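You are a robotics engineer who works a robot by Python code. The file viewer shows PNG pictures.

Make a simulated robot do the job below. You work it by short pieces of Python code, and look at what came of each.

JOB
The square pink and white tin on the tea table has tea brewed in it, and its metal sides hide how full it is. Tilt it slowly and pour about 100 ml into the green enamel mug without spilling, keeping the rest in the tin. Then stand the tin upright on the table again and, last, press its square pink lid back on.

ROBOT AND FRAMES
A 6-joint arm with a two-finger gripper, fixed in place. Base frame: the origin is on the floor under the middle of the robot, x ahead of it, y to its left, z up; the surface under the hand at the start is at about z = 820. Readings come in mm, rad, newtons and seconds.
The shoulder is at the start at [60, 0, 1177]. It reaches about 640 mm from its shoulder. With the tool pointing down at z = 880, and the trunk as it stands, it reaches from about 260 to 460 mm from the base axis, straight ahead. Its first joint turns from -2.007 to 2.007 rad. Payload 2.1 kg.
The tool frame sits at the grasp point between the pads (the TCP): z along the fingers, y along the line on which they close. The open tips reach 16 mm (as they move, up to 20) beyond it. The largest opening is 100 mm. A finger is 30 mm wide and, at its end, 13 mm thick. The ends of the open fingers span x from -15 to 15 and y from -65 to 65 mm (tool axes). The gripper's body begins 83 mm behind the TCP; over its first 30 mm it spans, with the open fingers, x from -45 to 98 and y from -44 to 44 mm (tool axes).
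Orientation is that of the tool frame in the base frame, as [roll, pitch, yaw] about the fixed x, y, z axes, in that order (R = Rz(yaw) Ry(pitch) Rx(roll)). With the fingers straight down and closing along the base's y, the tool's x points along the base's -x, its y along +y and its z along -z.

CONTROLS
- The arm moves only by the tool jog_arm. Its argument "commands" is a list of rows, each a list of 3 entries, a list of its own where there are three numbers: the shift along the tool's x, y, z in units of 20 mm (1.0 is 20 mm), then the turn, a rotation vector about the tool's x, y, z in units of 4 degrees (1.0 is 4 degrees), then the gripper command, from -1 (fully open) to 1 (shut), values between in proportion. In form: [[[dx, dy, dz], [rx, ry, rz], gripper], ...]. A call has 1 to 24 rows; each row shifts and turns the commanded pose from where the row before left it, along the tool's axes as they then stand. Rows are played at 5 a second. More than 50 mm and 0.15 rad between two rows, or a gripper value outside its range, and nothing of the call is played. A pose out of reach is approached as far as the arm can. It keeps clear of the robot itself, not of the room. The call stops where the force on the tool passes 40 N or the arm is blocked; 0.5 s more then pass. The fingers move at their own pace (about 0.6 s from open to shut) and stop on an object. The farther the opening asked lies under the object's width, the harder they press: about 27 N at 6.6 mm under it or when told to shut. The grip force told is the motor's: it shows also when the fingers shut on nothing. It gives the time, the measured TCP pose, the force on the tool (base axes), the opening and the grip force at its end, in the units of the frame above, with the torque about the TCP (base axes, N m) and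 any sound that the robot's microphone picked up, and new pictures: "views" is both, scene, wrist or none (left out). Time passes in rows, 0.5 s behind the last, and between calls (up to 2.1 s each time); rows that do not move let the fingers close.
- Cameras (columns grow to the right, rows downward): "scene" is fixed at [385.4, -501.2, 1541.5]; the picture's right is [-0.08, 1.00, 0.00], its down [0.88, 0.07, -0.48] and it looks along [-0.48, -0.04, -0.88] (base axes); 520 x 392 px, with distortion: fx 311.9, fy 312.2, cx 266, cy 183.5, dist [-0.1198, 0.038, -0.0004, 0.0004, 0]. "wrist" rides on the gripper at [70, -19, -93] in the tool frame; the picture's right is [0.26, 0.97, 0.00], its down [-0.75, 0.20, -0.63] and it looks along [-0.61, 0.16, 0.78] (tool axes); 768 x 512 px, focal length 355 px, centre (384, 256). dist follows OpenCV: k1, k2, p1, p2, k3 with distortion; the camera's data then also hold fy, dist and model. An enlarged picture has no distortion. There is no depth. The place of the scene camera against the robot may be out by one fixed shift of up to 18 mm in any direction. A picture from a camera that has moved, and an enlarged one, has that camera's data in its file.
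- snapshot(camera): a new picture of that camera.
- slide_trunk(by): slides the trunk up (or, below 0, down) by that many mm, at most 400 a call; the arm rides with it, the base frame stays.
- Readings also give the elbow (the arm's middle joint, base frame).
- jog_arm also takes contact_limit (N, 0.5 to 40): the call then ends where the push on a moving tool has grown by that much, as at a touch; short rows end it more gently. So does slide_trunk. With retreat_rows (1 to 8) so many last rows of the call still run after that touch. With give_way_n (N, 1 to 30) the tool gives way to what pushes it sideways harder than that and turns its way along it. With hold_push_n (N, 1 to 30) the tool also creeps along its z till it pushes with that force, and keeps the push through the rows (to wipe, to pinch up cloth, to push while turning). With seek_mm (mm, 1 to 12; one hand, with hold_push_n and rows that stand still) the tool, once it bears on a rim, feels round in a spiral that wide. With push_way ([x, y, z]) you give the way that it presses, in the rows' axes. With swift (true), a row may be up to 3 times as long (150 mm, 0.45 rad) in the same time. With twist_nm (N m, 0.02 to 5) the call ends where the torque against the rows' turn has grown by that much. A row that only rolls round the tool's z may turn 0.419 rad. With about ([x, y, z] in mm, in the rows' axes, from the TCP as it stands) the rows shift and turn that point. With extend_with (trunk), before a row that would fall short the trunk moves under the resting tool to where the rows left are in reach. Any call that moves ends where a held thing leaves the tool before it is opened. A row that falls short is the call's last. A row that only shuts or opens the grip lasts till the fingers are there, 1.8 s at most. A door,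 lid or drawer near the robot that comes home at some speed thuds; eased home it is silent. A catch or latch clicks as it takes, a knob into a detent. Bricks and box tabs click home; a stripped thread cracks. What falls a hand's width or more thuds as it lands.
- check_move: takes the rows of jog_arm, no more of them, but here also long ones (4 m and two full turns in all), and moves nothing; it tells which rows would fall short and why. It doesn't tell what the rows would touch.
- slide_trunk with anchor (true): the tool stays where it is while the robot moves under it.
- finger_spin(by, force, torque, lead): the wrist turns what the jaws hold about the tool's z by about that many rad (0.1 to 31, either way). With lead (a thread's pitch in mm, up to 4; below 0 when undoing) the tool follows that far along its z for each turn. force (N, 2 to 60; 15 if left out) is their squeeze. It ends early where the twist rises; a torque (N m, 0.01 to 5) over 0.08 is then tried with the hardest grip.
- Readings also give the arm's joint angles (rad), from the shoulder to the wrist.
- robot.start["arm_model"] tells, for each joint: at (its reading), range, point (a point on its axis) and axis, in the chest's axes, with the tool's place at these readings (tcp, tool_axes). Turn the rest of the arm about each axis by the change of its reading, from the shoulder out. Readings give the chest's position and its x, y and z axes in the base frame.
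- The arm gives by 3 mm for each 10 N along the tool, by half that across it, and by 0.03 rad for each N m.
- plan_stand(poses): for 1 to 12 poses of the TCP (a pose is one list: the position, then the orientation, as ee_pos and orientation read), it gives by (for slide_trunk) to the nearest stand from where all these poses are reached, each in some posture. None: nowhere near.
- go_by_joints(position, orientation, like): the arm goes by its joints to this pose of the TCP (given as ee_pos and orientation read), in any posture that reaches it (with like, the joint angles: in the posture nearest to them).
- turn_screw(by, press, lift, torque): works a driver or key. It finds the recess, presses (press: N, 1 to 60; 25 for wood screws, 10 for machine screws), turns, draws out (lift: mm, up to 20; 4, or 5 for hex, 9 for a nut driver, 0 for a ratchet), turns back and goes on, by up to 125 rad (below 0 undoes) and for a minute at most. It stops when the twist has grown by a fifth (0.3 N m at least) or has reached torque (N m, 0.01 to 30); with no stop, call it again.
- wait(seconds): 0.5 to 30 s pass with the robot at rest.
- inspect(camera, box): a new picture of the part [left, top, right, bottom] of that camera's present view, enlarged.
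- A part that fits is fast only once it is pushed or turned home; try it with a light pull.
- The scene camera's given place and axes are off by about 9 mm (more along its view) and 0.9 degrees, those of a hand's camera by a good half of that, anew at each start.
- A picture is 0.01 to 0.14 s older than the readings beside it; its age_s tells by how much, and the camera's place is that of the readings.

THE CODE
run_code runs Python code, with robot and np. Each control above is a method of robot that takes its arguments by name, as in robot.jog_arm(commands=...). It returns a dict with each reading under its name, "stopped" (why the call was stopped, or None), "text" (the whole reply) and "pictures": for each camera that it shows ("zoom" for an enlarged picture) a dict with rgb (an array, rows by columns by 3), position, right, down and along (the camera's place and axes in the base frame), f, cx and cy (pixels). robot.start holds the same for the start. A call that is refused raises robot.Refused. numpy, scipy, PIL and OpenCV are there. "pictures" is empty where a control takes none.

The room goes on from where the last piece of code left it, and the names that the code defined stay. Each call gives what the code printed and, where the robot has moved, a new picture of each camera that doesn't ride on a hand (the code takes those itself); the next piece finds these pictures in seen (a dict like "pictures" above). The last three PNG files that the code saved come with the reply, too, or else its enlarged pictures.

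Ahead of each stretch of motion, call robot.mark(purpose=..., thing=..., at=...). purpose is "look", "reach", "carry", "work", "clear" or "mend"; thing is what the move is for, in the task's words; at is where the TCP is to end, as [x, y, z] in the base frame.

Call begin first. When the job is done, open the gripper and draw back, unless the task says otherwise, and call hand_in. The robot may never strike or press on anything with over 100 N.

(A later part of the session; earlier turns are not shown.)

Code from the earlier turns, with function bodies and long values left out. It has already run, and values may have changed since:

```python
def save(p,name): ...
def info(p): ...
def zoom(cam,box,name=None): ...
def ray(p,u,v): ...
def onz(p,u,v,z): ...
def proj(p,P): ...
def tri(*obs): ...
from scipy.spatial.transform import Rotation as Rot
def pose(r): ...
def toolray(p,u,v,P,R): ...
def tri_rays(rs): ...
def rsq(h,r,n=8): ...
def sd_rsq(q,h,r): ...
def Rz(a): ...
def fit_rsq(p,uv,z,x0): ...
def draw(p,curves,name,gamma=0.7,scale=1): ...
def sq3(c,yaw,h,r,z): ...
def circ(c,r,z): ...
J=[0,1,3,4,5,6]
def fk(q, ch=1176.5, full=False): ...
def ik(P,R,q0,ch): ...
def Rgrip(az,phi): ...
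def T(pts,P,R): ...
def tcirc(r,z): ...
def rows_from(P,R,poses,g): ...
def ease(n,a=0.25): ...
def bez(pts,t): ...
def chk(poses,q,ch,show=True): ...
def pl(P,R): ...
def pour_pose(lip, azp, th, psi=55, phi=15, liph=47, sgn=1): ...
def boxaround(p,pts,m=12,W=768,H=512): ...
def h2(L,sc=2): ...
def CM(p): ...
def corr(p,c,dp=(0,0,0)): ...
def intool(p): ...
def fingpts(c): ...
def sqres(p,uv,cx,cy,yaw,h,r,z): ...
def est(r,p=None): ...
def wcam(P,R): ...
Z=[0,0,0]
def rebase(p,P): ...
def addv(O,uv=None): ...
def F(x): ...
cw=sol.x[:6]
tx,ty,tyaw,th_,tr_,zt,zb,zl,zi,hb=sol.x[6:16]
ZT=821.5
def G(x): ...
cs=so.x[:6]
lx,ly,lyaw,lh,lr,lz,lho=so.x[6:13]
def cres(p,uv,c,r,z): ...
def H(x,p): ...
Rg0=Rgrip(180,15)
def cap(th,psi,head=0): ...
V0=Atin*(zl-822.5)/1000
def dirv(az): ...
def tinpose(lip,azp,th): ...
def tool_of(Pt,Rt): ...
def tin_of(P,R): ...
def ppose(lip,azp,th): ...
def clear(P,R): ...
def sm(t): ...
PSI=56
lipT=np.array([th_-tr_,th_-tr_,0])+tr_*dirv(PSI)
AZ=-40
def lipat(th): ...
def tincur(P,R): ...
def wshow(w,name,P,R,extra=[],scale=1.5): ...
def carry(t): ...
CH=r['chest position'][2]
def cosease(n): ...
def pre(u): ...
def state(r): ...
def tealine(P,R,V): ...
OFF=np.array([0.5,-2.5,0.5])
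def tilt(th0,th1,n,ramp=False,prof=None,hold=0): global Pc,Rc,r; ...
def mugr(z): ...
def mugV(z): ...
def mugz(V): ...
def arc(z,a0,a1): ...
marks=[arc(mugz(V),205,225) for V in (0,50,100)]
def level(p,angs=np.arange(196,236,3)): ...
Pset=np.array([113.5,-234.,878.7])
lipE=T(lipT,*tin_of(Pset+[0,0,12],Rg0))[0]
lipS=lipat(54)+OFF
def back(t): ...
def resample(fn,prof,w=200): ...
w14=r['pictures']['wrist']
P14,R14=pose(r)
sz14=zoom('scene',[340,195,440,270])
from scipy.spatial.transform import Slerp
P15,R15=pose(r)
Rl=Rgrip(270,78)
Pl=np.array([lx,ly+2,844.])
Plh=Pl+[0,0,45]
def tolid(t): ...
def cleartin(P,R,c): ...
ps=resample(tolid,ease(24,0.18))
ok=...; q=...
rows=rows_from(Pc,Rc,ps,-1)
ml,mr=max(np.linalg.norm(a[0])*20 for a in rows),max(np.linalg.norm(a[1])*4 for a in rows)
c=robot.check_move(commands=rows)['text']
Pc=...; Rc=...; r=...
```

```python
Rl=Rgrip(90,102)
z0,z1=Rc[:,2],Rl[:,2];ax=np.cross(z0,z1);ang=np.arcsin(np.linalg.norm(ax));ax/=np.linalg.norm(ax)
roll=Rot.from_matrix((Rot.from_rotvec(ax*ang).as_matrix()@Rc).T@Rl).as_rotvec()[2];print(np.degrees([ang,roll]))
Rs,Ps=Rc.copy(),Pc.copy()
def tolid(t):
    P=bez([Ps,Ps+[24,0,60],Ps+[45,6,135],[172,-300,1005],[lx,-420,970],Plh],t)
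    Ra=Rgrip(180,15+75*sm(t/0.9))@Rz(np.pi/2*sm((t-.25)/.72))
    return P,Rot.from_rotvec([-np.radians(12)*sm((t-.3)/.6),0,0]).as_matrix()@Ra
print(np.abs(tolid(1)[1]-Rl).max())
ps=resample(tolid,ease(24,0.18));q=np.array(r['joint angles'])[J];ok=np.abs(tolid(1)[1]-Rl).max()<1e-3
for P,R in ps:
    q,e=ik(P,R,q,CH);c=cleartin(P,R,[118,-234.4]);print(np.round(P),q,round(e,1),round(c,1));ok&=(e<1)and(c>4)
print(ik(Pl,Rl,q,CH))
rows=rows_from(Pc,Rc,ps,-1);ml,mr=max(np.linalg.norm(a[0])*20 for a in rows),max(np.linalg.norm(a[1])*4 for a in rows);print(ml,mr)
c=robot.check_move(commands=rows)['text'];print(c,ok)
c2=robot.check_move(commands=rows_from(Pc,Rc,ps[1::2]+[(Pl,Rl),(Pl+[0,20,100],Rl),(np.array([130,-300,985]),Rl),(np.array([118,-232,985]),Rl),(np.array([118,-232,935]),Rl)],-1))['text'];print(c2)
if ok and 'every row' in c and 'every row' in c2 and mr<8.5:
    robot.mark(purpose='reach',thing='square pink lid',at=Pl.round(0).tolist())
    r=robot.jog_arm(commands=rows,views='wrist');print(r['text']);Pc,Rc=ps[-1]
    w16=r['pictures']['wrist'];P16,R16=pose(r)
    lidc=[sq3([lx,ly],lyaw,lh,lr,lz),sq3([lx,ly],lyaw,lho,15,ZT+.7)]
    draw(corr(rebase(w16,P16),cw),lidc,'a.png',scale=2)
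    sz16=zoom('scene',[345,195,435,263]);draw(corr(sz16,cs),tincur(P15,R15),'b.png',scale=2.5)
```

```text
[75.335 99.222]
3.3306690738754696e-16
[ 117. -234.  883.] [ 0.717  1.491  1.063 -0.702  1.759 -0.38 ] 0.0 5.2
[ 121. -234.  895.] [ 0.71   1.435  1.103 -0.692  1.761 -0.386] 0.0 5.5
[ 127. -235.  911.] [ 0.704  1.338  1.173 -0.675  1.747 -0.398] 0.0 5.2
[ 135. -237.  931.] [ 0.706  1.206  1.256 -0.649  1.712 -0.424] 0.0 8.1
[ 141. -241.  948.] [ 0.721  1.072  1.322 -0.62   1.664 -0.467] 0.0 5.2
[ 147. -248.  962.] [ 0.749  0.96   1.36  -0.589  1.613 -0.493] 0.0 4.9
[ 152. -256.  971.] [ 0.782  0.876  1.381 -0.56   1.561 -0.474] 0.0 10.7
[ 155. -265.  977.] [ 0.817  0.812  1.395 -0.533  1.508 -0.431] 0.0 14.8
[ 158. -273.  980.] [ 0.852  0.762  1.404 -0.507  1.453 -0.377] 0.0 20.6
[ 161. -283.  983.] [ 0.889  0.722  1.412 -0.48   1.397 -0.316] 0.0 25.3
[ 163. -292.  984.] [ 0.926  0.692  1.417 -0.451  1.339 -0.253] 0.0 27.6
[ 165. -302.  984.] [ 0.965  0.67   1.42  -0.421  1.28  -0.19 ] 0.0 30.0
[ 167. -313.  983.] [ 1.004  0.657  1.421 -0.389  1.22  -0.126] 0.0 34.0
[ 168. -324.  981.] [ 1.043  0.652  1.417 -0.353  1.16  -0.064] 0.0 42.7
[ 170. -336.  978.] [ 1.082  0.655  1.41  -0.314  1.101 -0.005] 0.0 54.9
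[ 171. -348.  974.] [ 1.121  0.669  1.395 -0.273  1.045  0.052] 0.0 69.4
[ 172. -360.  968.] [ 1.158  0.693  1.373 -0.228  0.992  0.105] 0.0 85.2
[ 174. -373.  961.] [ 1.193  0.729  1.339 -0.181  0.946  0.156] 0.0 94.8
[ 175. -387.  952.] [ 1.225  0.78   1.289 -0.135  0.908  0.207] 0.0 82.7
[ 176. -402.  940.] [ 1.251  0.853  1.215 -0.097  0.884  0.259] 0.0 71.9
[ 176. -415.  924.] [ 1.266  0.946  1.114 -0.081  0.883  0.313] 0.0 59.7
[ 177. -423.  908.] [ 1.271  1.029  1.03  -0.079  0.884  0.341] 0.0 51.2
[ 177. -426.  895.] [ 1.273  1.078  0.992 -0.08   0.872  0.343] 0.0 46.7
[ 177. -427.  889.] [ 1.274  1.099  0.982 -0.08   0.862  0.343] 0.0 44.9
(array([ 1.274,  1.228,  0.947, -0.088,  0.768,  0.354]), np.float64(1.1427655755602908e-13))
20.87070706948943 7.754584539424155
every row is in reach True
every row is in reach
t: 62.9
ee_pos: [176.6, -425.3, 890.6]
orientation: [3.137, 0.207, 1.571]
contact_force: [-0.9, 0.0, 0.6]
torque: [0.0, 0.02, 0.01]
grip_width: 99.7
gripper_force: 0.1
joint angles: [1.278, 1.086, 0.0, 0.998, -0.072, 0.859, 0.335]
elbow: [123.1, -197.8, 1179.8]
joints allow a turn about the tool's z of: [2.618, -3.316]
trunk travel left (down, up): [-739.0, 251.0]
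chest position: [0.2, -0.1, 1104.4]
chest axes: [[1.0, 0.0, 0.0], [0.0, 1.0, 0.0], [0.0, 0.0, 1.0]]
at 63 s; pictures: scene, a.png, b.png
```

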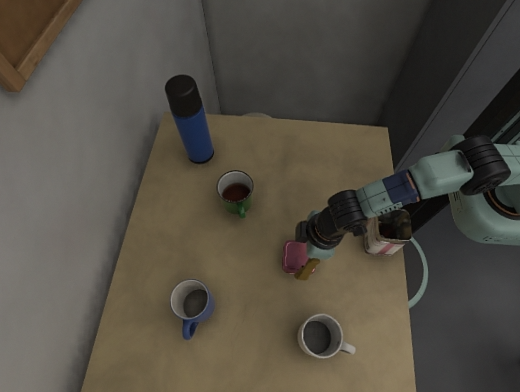

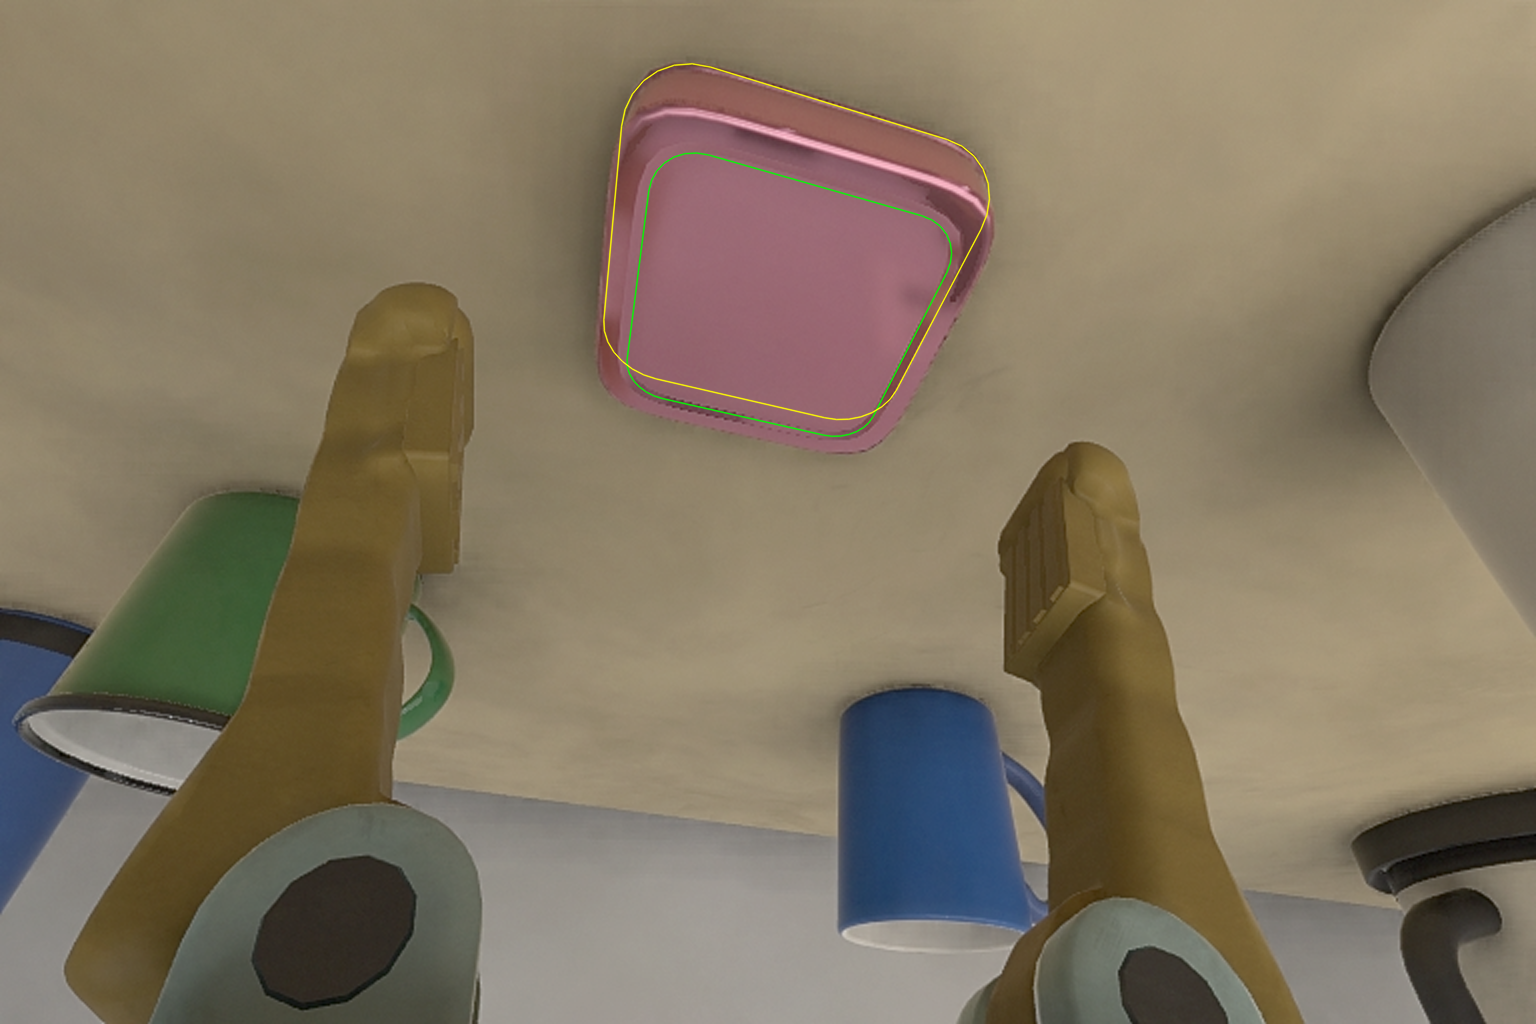

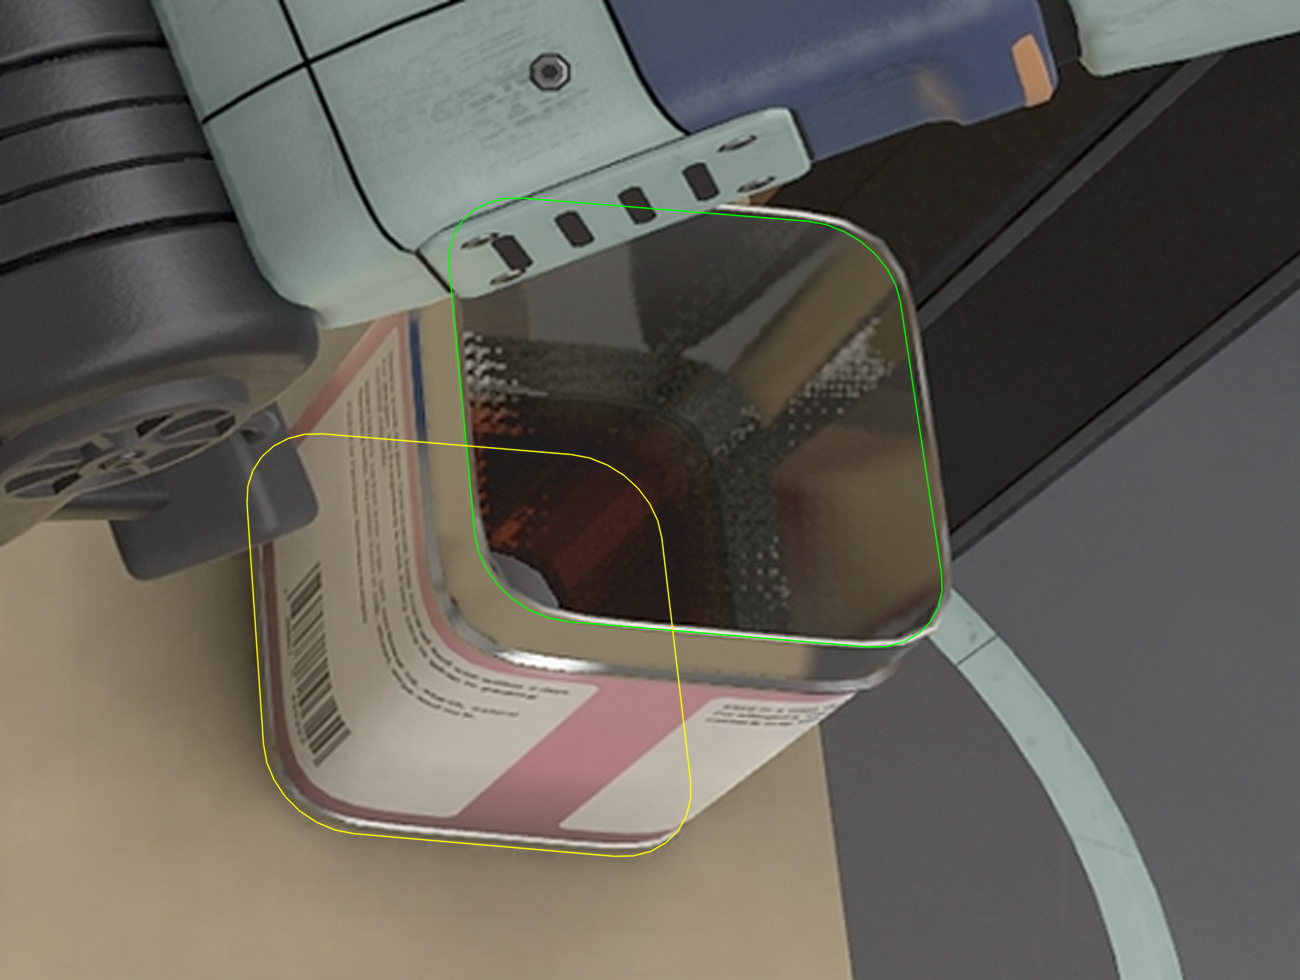

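```python
Pl=np.array([lx,ly+2,845.])
ts=ease(6,0.3);ps=[(P16+(Pl-P16)*t,Rl) for t in ts]
r=robot.jog_arm(commands=rows_from(P16,Rl,ps,list(np.linspace(-1,-0.78,6))),views='wrist');print(r['text'])
w17=r['pictures']['wrist'];P17,R17=pose(r)
if abs(r['contact_force'][2])<2.5 and np.linalg.norm(P17-Pl)<3:
    r=robot.jog_arm(commands=[[Z,Z,-0.6],[Z,Z,-0.45],[Z,Z,0.0]],views='wrist');print(r['text'])
w18=r['pictures']['wrist'];P18,R18=pose(r)
draw(corr(rebase(w17,P17),cw),lidc,'a.png',scale=2)
draw(w18,[],'b.png',scale=2)
```

```text
t: 64.5
ee_pos: [175.5, -427.3, 844.3]
orientation: [3.139, 0.207, 1.571]
contact_force: [1.0, 0.0, -0.2]
torque: [0.02, 0.0, 0.02]
grip_width: 88.7
gripper_force: 0.0
joint angles: [1.279, 1.232, 0.0, 0.939, -0.079, 0.773, 0.342]
elbow: [122.0, -207.4, 1149.5]
joints allow a turn about the tool's z of: [2.618, -3.316]
trunk travel left (down, up): [-739.0, 251.0]
chest position: [0.2, -0.2, 1104.4]
chest axes: [[1.0, 0.0, 0.0], [0.0, 1.0, 0.0001], [0.0, -0.0001, 1.0]]
t: 65.9
ee_pos: [175.4, -427.5, 844.0]
orientation: [3.139, 0.207, 1.571]
contact_force: [-0.4, 0.1, 0.8]
mean force: [-0.15, -0.07, -0.01]
torque: [0.01, 0.02, 0.01]
grip_width: 81.6
gripper_force: 24.9
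joint angles: [1.281, 1.234, 0.0, 0.935, -0.079, 0.773, 0.34]
elbow: [122.6, -207.8, 1149.5]
joints allow a turn about the tool's z of: [2.618, -3.316]
trunk travel left (down, up): [-739.0, 251.0]
chest position: [0.2, -0.2, 1104.4]
chest axes: [[1.0, 0.0, 0.0], [0.0, 1.0, 0.0], [0.0, 0.0, 1.0]]
at 66 s; pictures: scene, a.png, b.png
```

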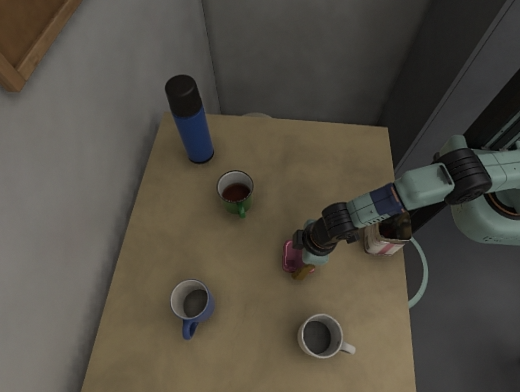

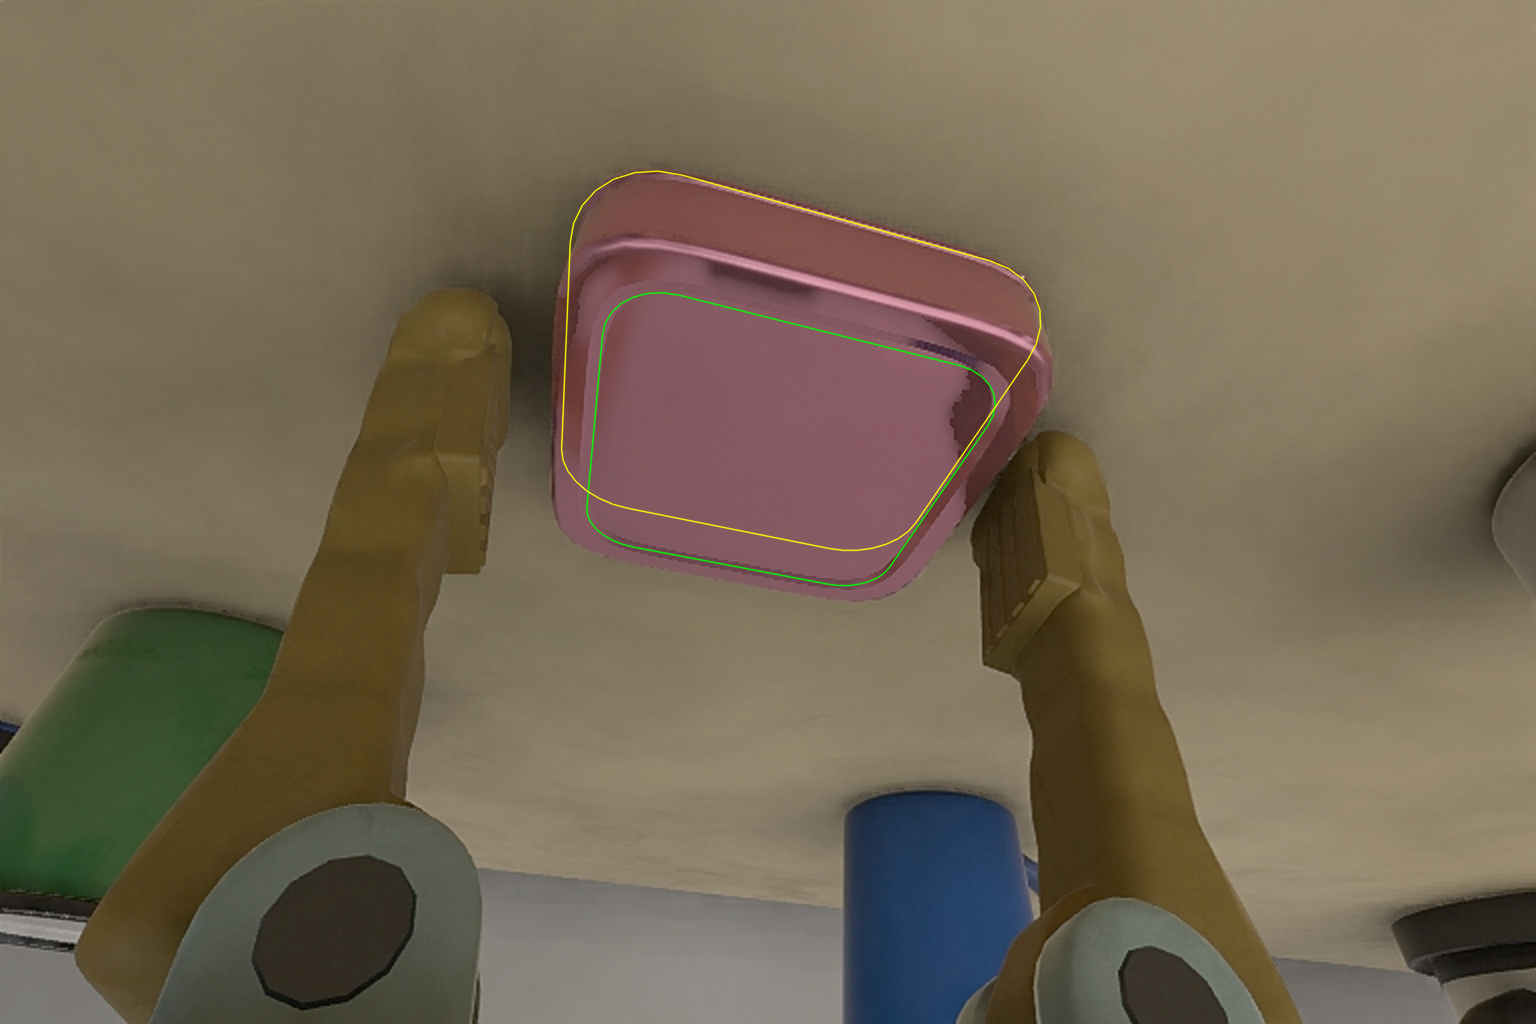

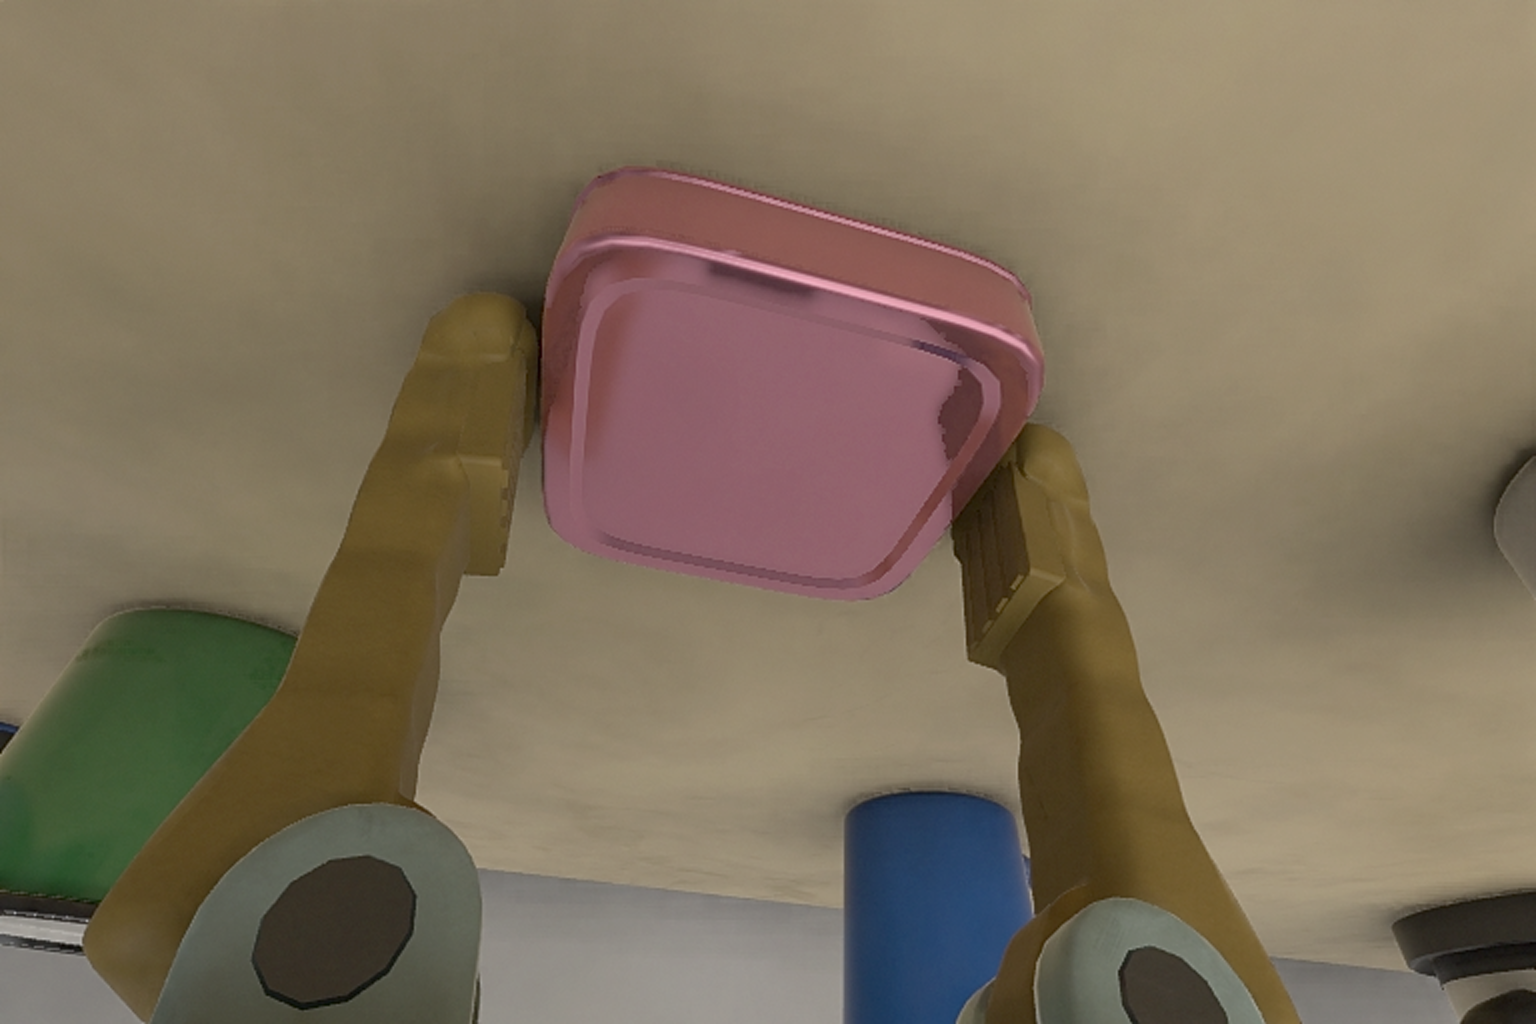

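```python
TC=np.array([117.8,-234.0])
Ph=np.array([TC[0],TC[1]+1.6,976.])
robot.mark(purpose='carry',thing='square pink lid',at=[TC[0],TC[1]+1.6,940])
def lc(t): return bez([P18,P18+[0,0,130],[150,-380,1010],Ph+[0,-15,35],Ph],t),Rl
ps=resample(lc,ease(18,0.25));q=np.array(r['joint angles'])[J];ok=True
for P,R in ps:
    q,e=ik(P,R,q,CH);c=cleartin(P,R,TC)
    X=sq3(P,0,39,14,P[2]-22.5);a=np.c_[sd_rsq(X[:,:2]-TC,37.5,14),X[:,2]-934];c2=np.linalg.norm(np.maximum(a,0),axis=1).min()
    print(np.round(P),q,round(e,1),round(c,1),round(c2,1));ok&=(e<1)and(min(c,c2)>12)
rows=rows_from(P18,Rl,ps,0);c=robot.check_move(commands=rows)['text'];print(c,ok)
if ok and 'every row' in c:
    r=robot.jog_arm(commands=rows,views='wrist');print(r['text'])
    w19=r['pictures']['wrist'];P19,R19=pose(r)
    wz19=zoom('wrist',[160,0,640,320]);draw(wz19,[],'a.png',scale=2)
    sz19=zoom('scene',[350,180,460,263]);draw(sz19,[],'b.png',scale=2.5)
    tcur=[sq3(TC,0,th_,tr_,zt),sq3(TC,0,th_+hb,tr_+hb,zb+1),sq3(P19-[0,1.6,0],0,lh,lr,P19[2]-6),sq3(P19-[0,1.6,0],0,lho,15,P19[2]-21.8)]
    draw(corr(rebase(wz19,P19),cw),tcur,'c.png',scale=2)
```

```text
[ 175. -427.  849.] [ 1.277  1.213  0.953 -0.086  0.776  0.349] 0.0 37.0 117.3
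[ 175. -427.  858.] [ 1.277  1.183  0.968 -0.085  0.791  0.347] 0.0 40.7 117.1
[ 175. -427.  872.] [ 1.278  1.137  0.991 -0.083  0.814  0.344] 0.0 41.9 116.3
[ 174. -424.  891.] [ 1.279  1.073  1.025 -0.08   0.844  0.34 ] 0.0 43.6 114.2
[ 172. -420.  912.] [ 1.28   0.996  1.075 -0.078  0.871  0.335] 0.0 52.6 109.9
[ 169. -413.  932.] [ 1.282  0.91   1.143 -0.076  0.889  0.331] 0.0 65.5 102.8
[ 165. -403.  951.] [ 1.285  0.815  1.233 -0.075  0.894  0.327] 0.0 79.6 92.5
[ 160. -389.  967.] [ 1.287  0.713  1.343 -0.075  0.885  0.325] 0.0 93.4 79.5
[ 154. -373.  979.] [ 1.29   0.609  1.469 -0.076  0.864  0.325] 0.0 93.7 66.2
[ 148. -354.  988.] [ 1.292  0.506  1.6   -0.077  0.836  0.325] 0.0 79.6 53.9
[ 142. -334.  994.] [ 1.293  0.407  1.732 -0.079  0.802  0.328] 0.0 66.1 44.5
[ 137. -314.  997.] [ 1.293  0.313  1.862 -0.082  0.767  0.332] 0.0 54.9 41.0
[ 131. -293.  998.] [ 1.292  0.224  1.989 -0.086  0.729  0.338] 0.0 47.7 41.7
[ 126. -272.  996.] [ 1.289  0.142  2.114 -0.091  0.687  0.347] 0.0 44.1 39.8
[ 122. -254.  992.] [ 1.284  0.079  2.222 -0.098  0.642  0.36 ] 0.0 40.7 35.5
[ 119. -242.  986.] [ 1.278  0.044  2.301 -0.107  0.598  0.375] 0.0 35.8 29.5
[ 118. -235.  980.] [ 1.273  0.034  2.351 -0.115  0.559  0.389] 0.0 30.7 23.4
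[ 118. -232.  976.] [ 1.271  0.038  2.371 -0.121  0.536  0.398] 0.0 27.4 19.5
every row is in reach True
t: 69.8
ee_pos: [118.6, -233.8, 976.6]
orientation: [3.139, 0.209, 1.571]
contact_force: [-0.2, 0.3, -0.4]
torque: [0.02, -0.01, -0.02]
grip_width: 81.6
gripper_force: 25.3
joint angles: [1.274, 0.04, 0.0, 2.367, -0.11, 0.539, 0.386]
elbow: [72.7, -37.5, 1320.4]
joints allow a turn about the tool's z of: [2.618, -3.316]
trunk travel left (down, up): [-739.0, 251.0]
chest position: [0.2, -0.1, 1104.4]
chest axes: [[1.0, 0.0, 0.0], [0.0, 1.0, 0.0], [0.0, 0.0, 1.0]]
at 70 s; pictures: scene, a.png, b.png, c.png
```

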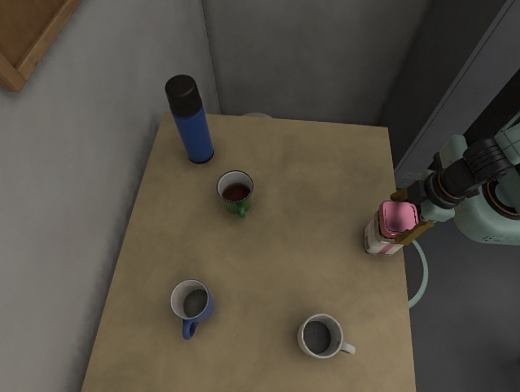

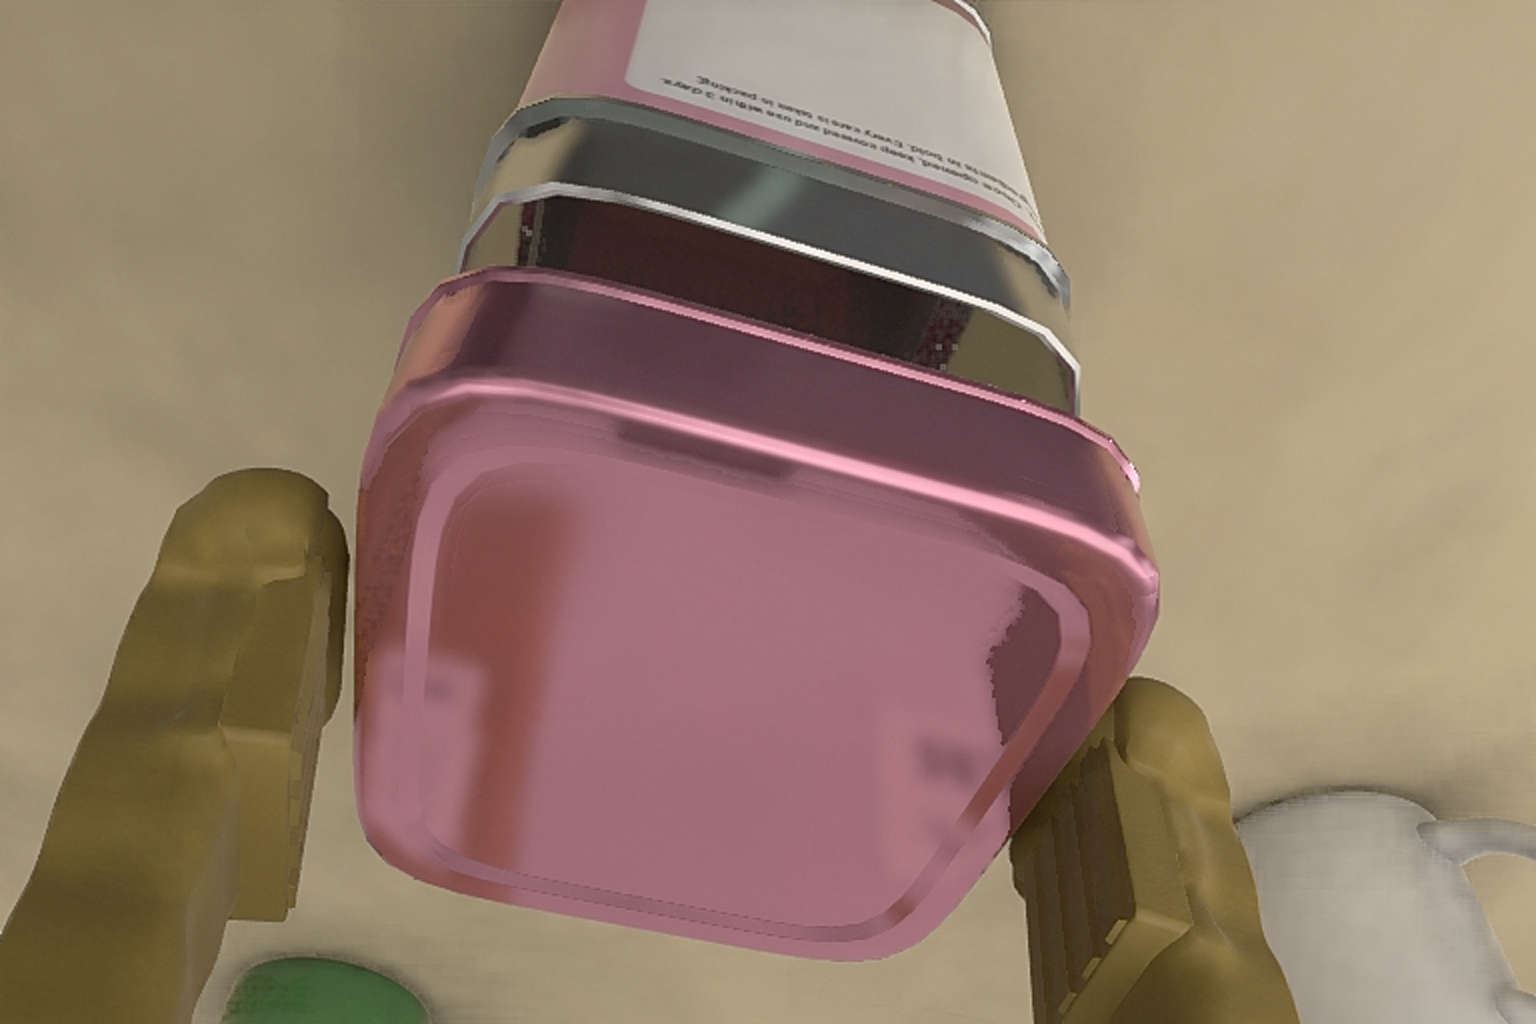

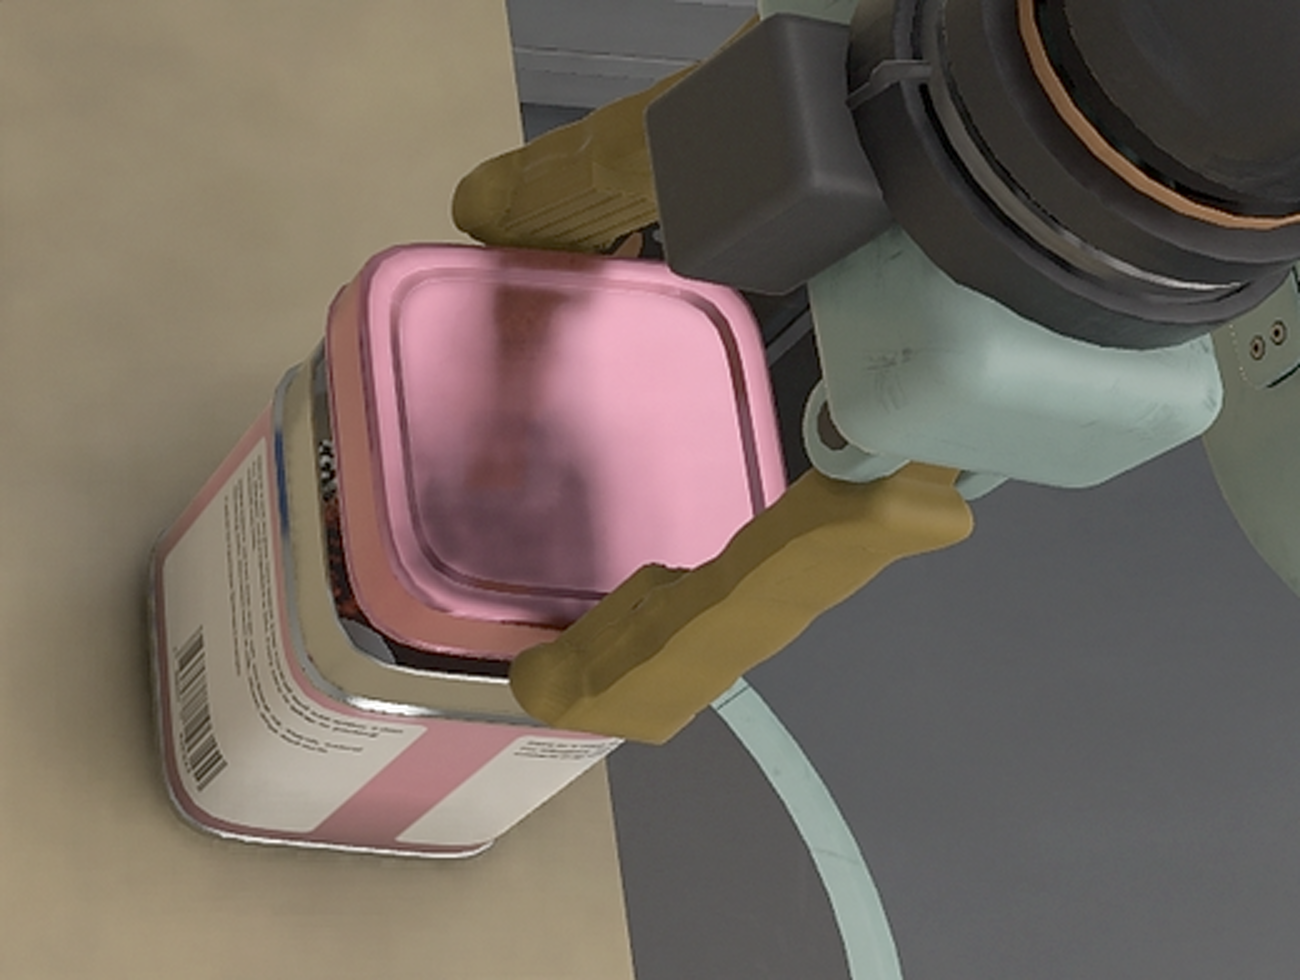

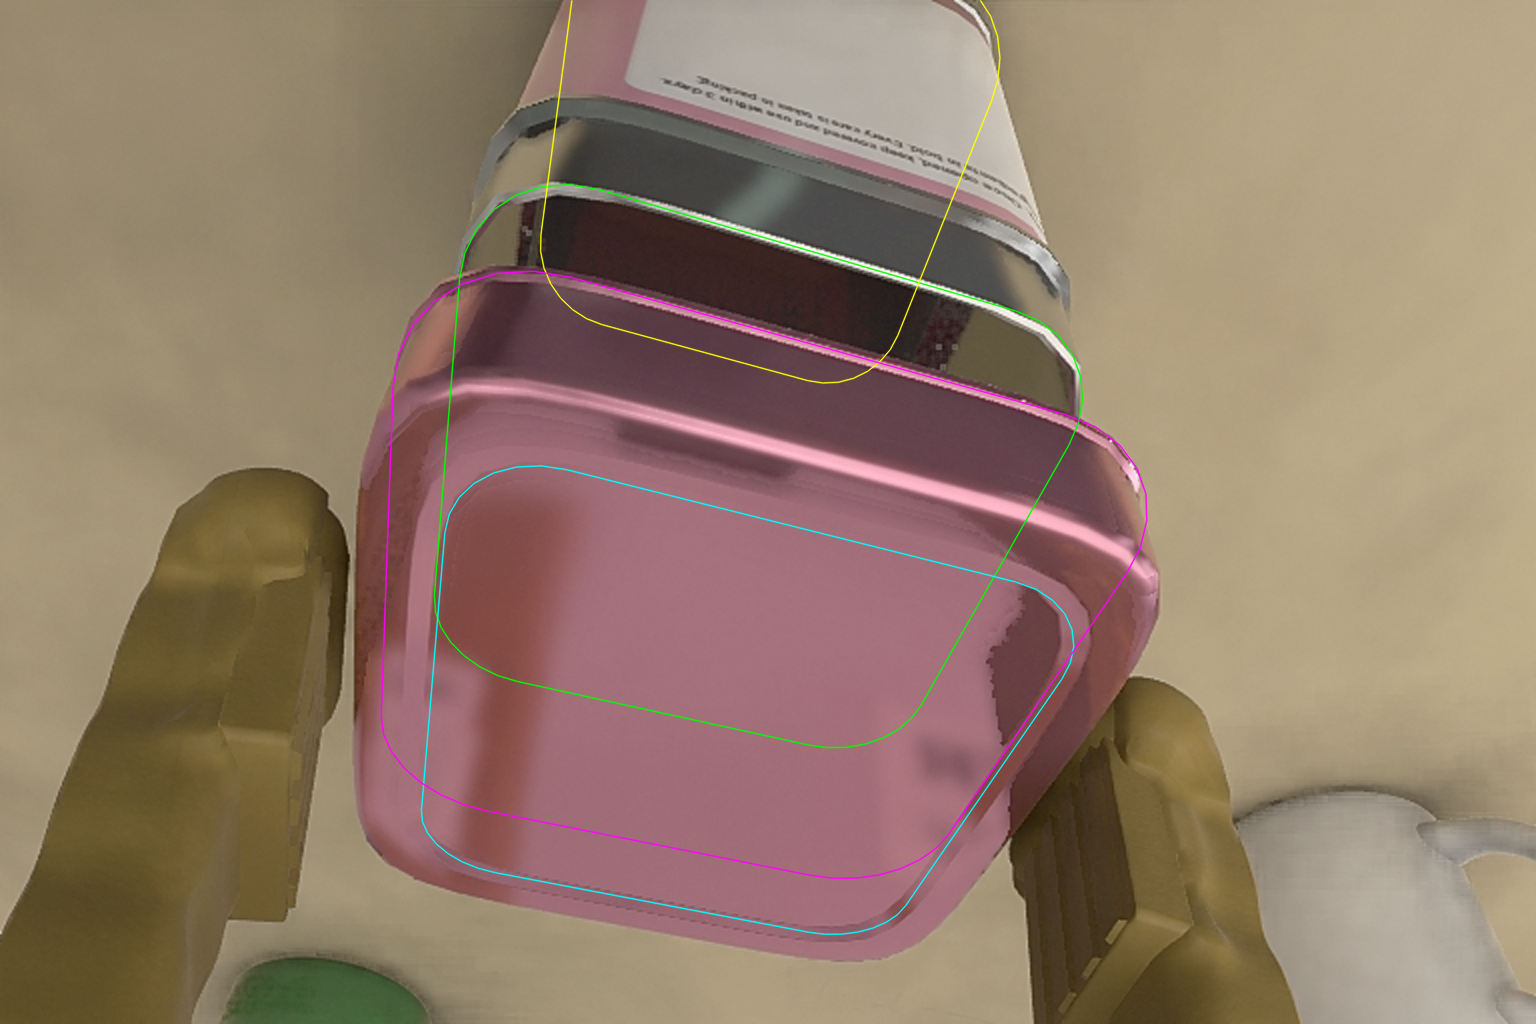

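```python
Pt_=P19+[-0.8,0.8,-17]
ps=[(P19+(Pt_-P19)*t,Rl) for t in ease(4,0.3)]
r=robot.jog_arm(commands=rows_from(P19,Rl,ps,0),views='wrist');print(r['text']);P20,R20=pose(r)
wz20=zoom('wrist',[240,40,560,253])
sz20=zoom('scene',[355,190,440,254])
def both(P,d=(0,0,0)): 
    L=P-[0,1.6,0]+d
    return [sq3(TC,0,th_,tr_,zt),sq3(TC,0,th_+hb,tr_+hb,zt-17),sq3(L,0,lh,lr,L[2]-6),sq3(L,0,lho,15,L[2]-21.8)]
draw(corr(rebase(wz20,P20),cw),both(P20),'a.png',scale=2);draw(corr(sz20,cs),both(P20),'b.png',scale=2.5);draw(wz20,[],'c.png',scale=2)
```

```text
t: 71.1
ee_pos: [117.9, -231.7, 960.4]
orientation: [3.139, 0.207, 1.571]
contact_force: [-0.2, -0.3, -0.7]
torque: [-0.02, 0.02, 0.0]
grip_width: 81.6
gripper_force: 24.7
joint angles: [1.274, 0.098, 0.0, 2.405, -0.131, 0.445, 0.408]
elbow: [74.2, -48.6, 1320.9]
joints allow a turn about the tool's z of: [2.618, -3.316]
trunk travel left (down, up): [-739.0, 251.0]
chest position: [0.2, 0.0, 1104.4]
chest axes: [[1.0, 0.0, 0.0], [0.0, 1.0, -0.0001], [0.0, 0.0001, 1.0]]
at 71 s; pictures: scene, a.png, b.png, c.png
```

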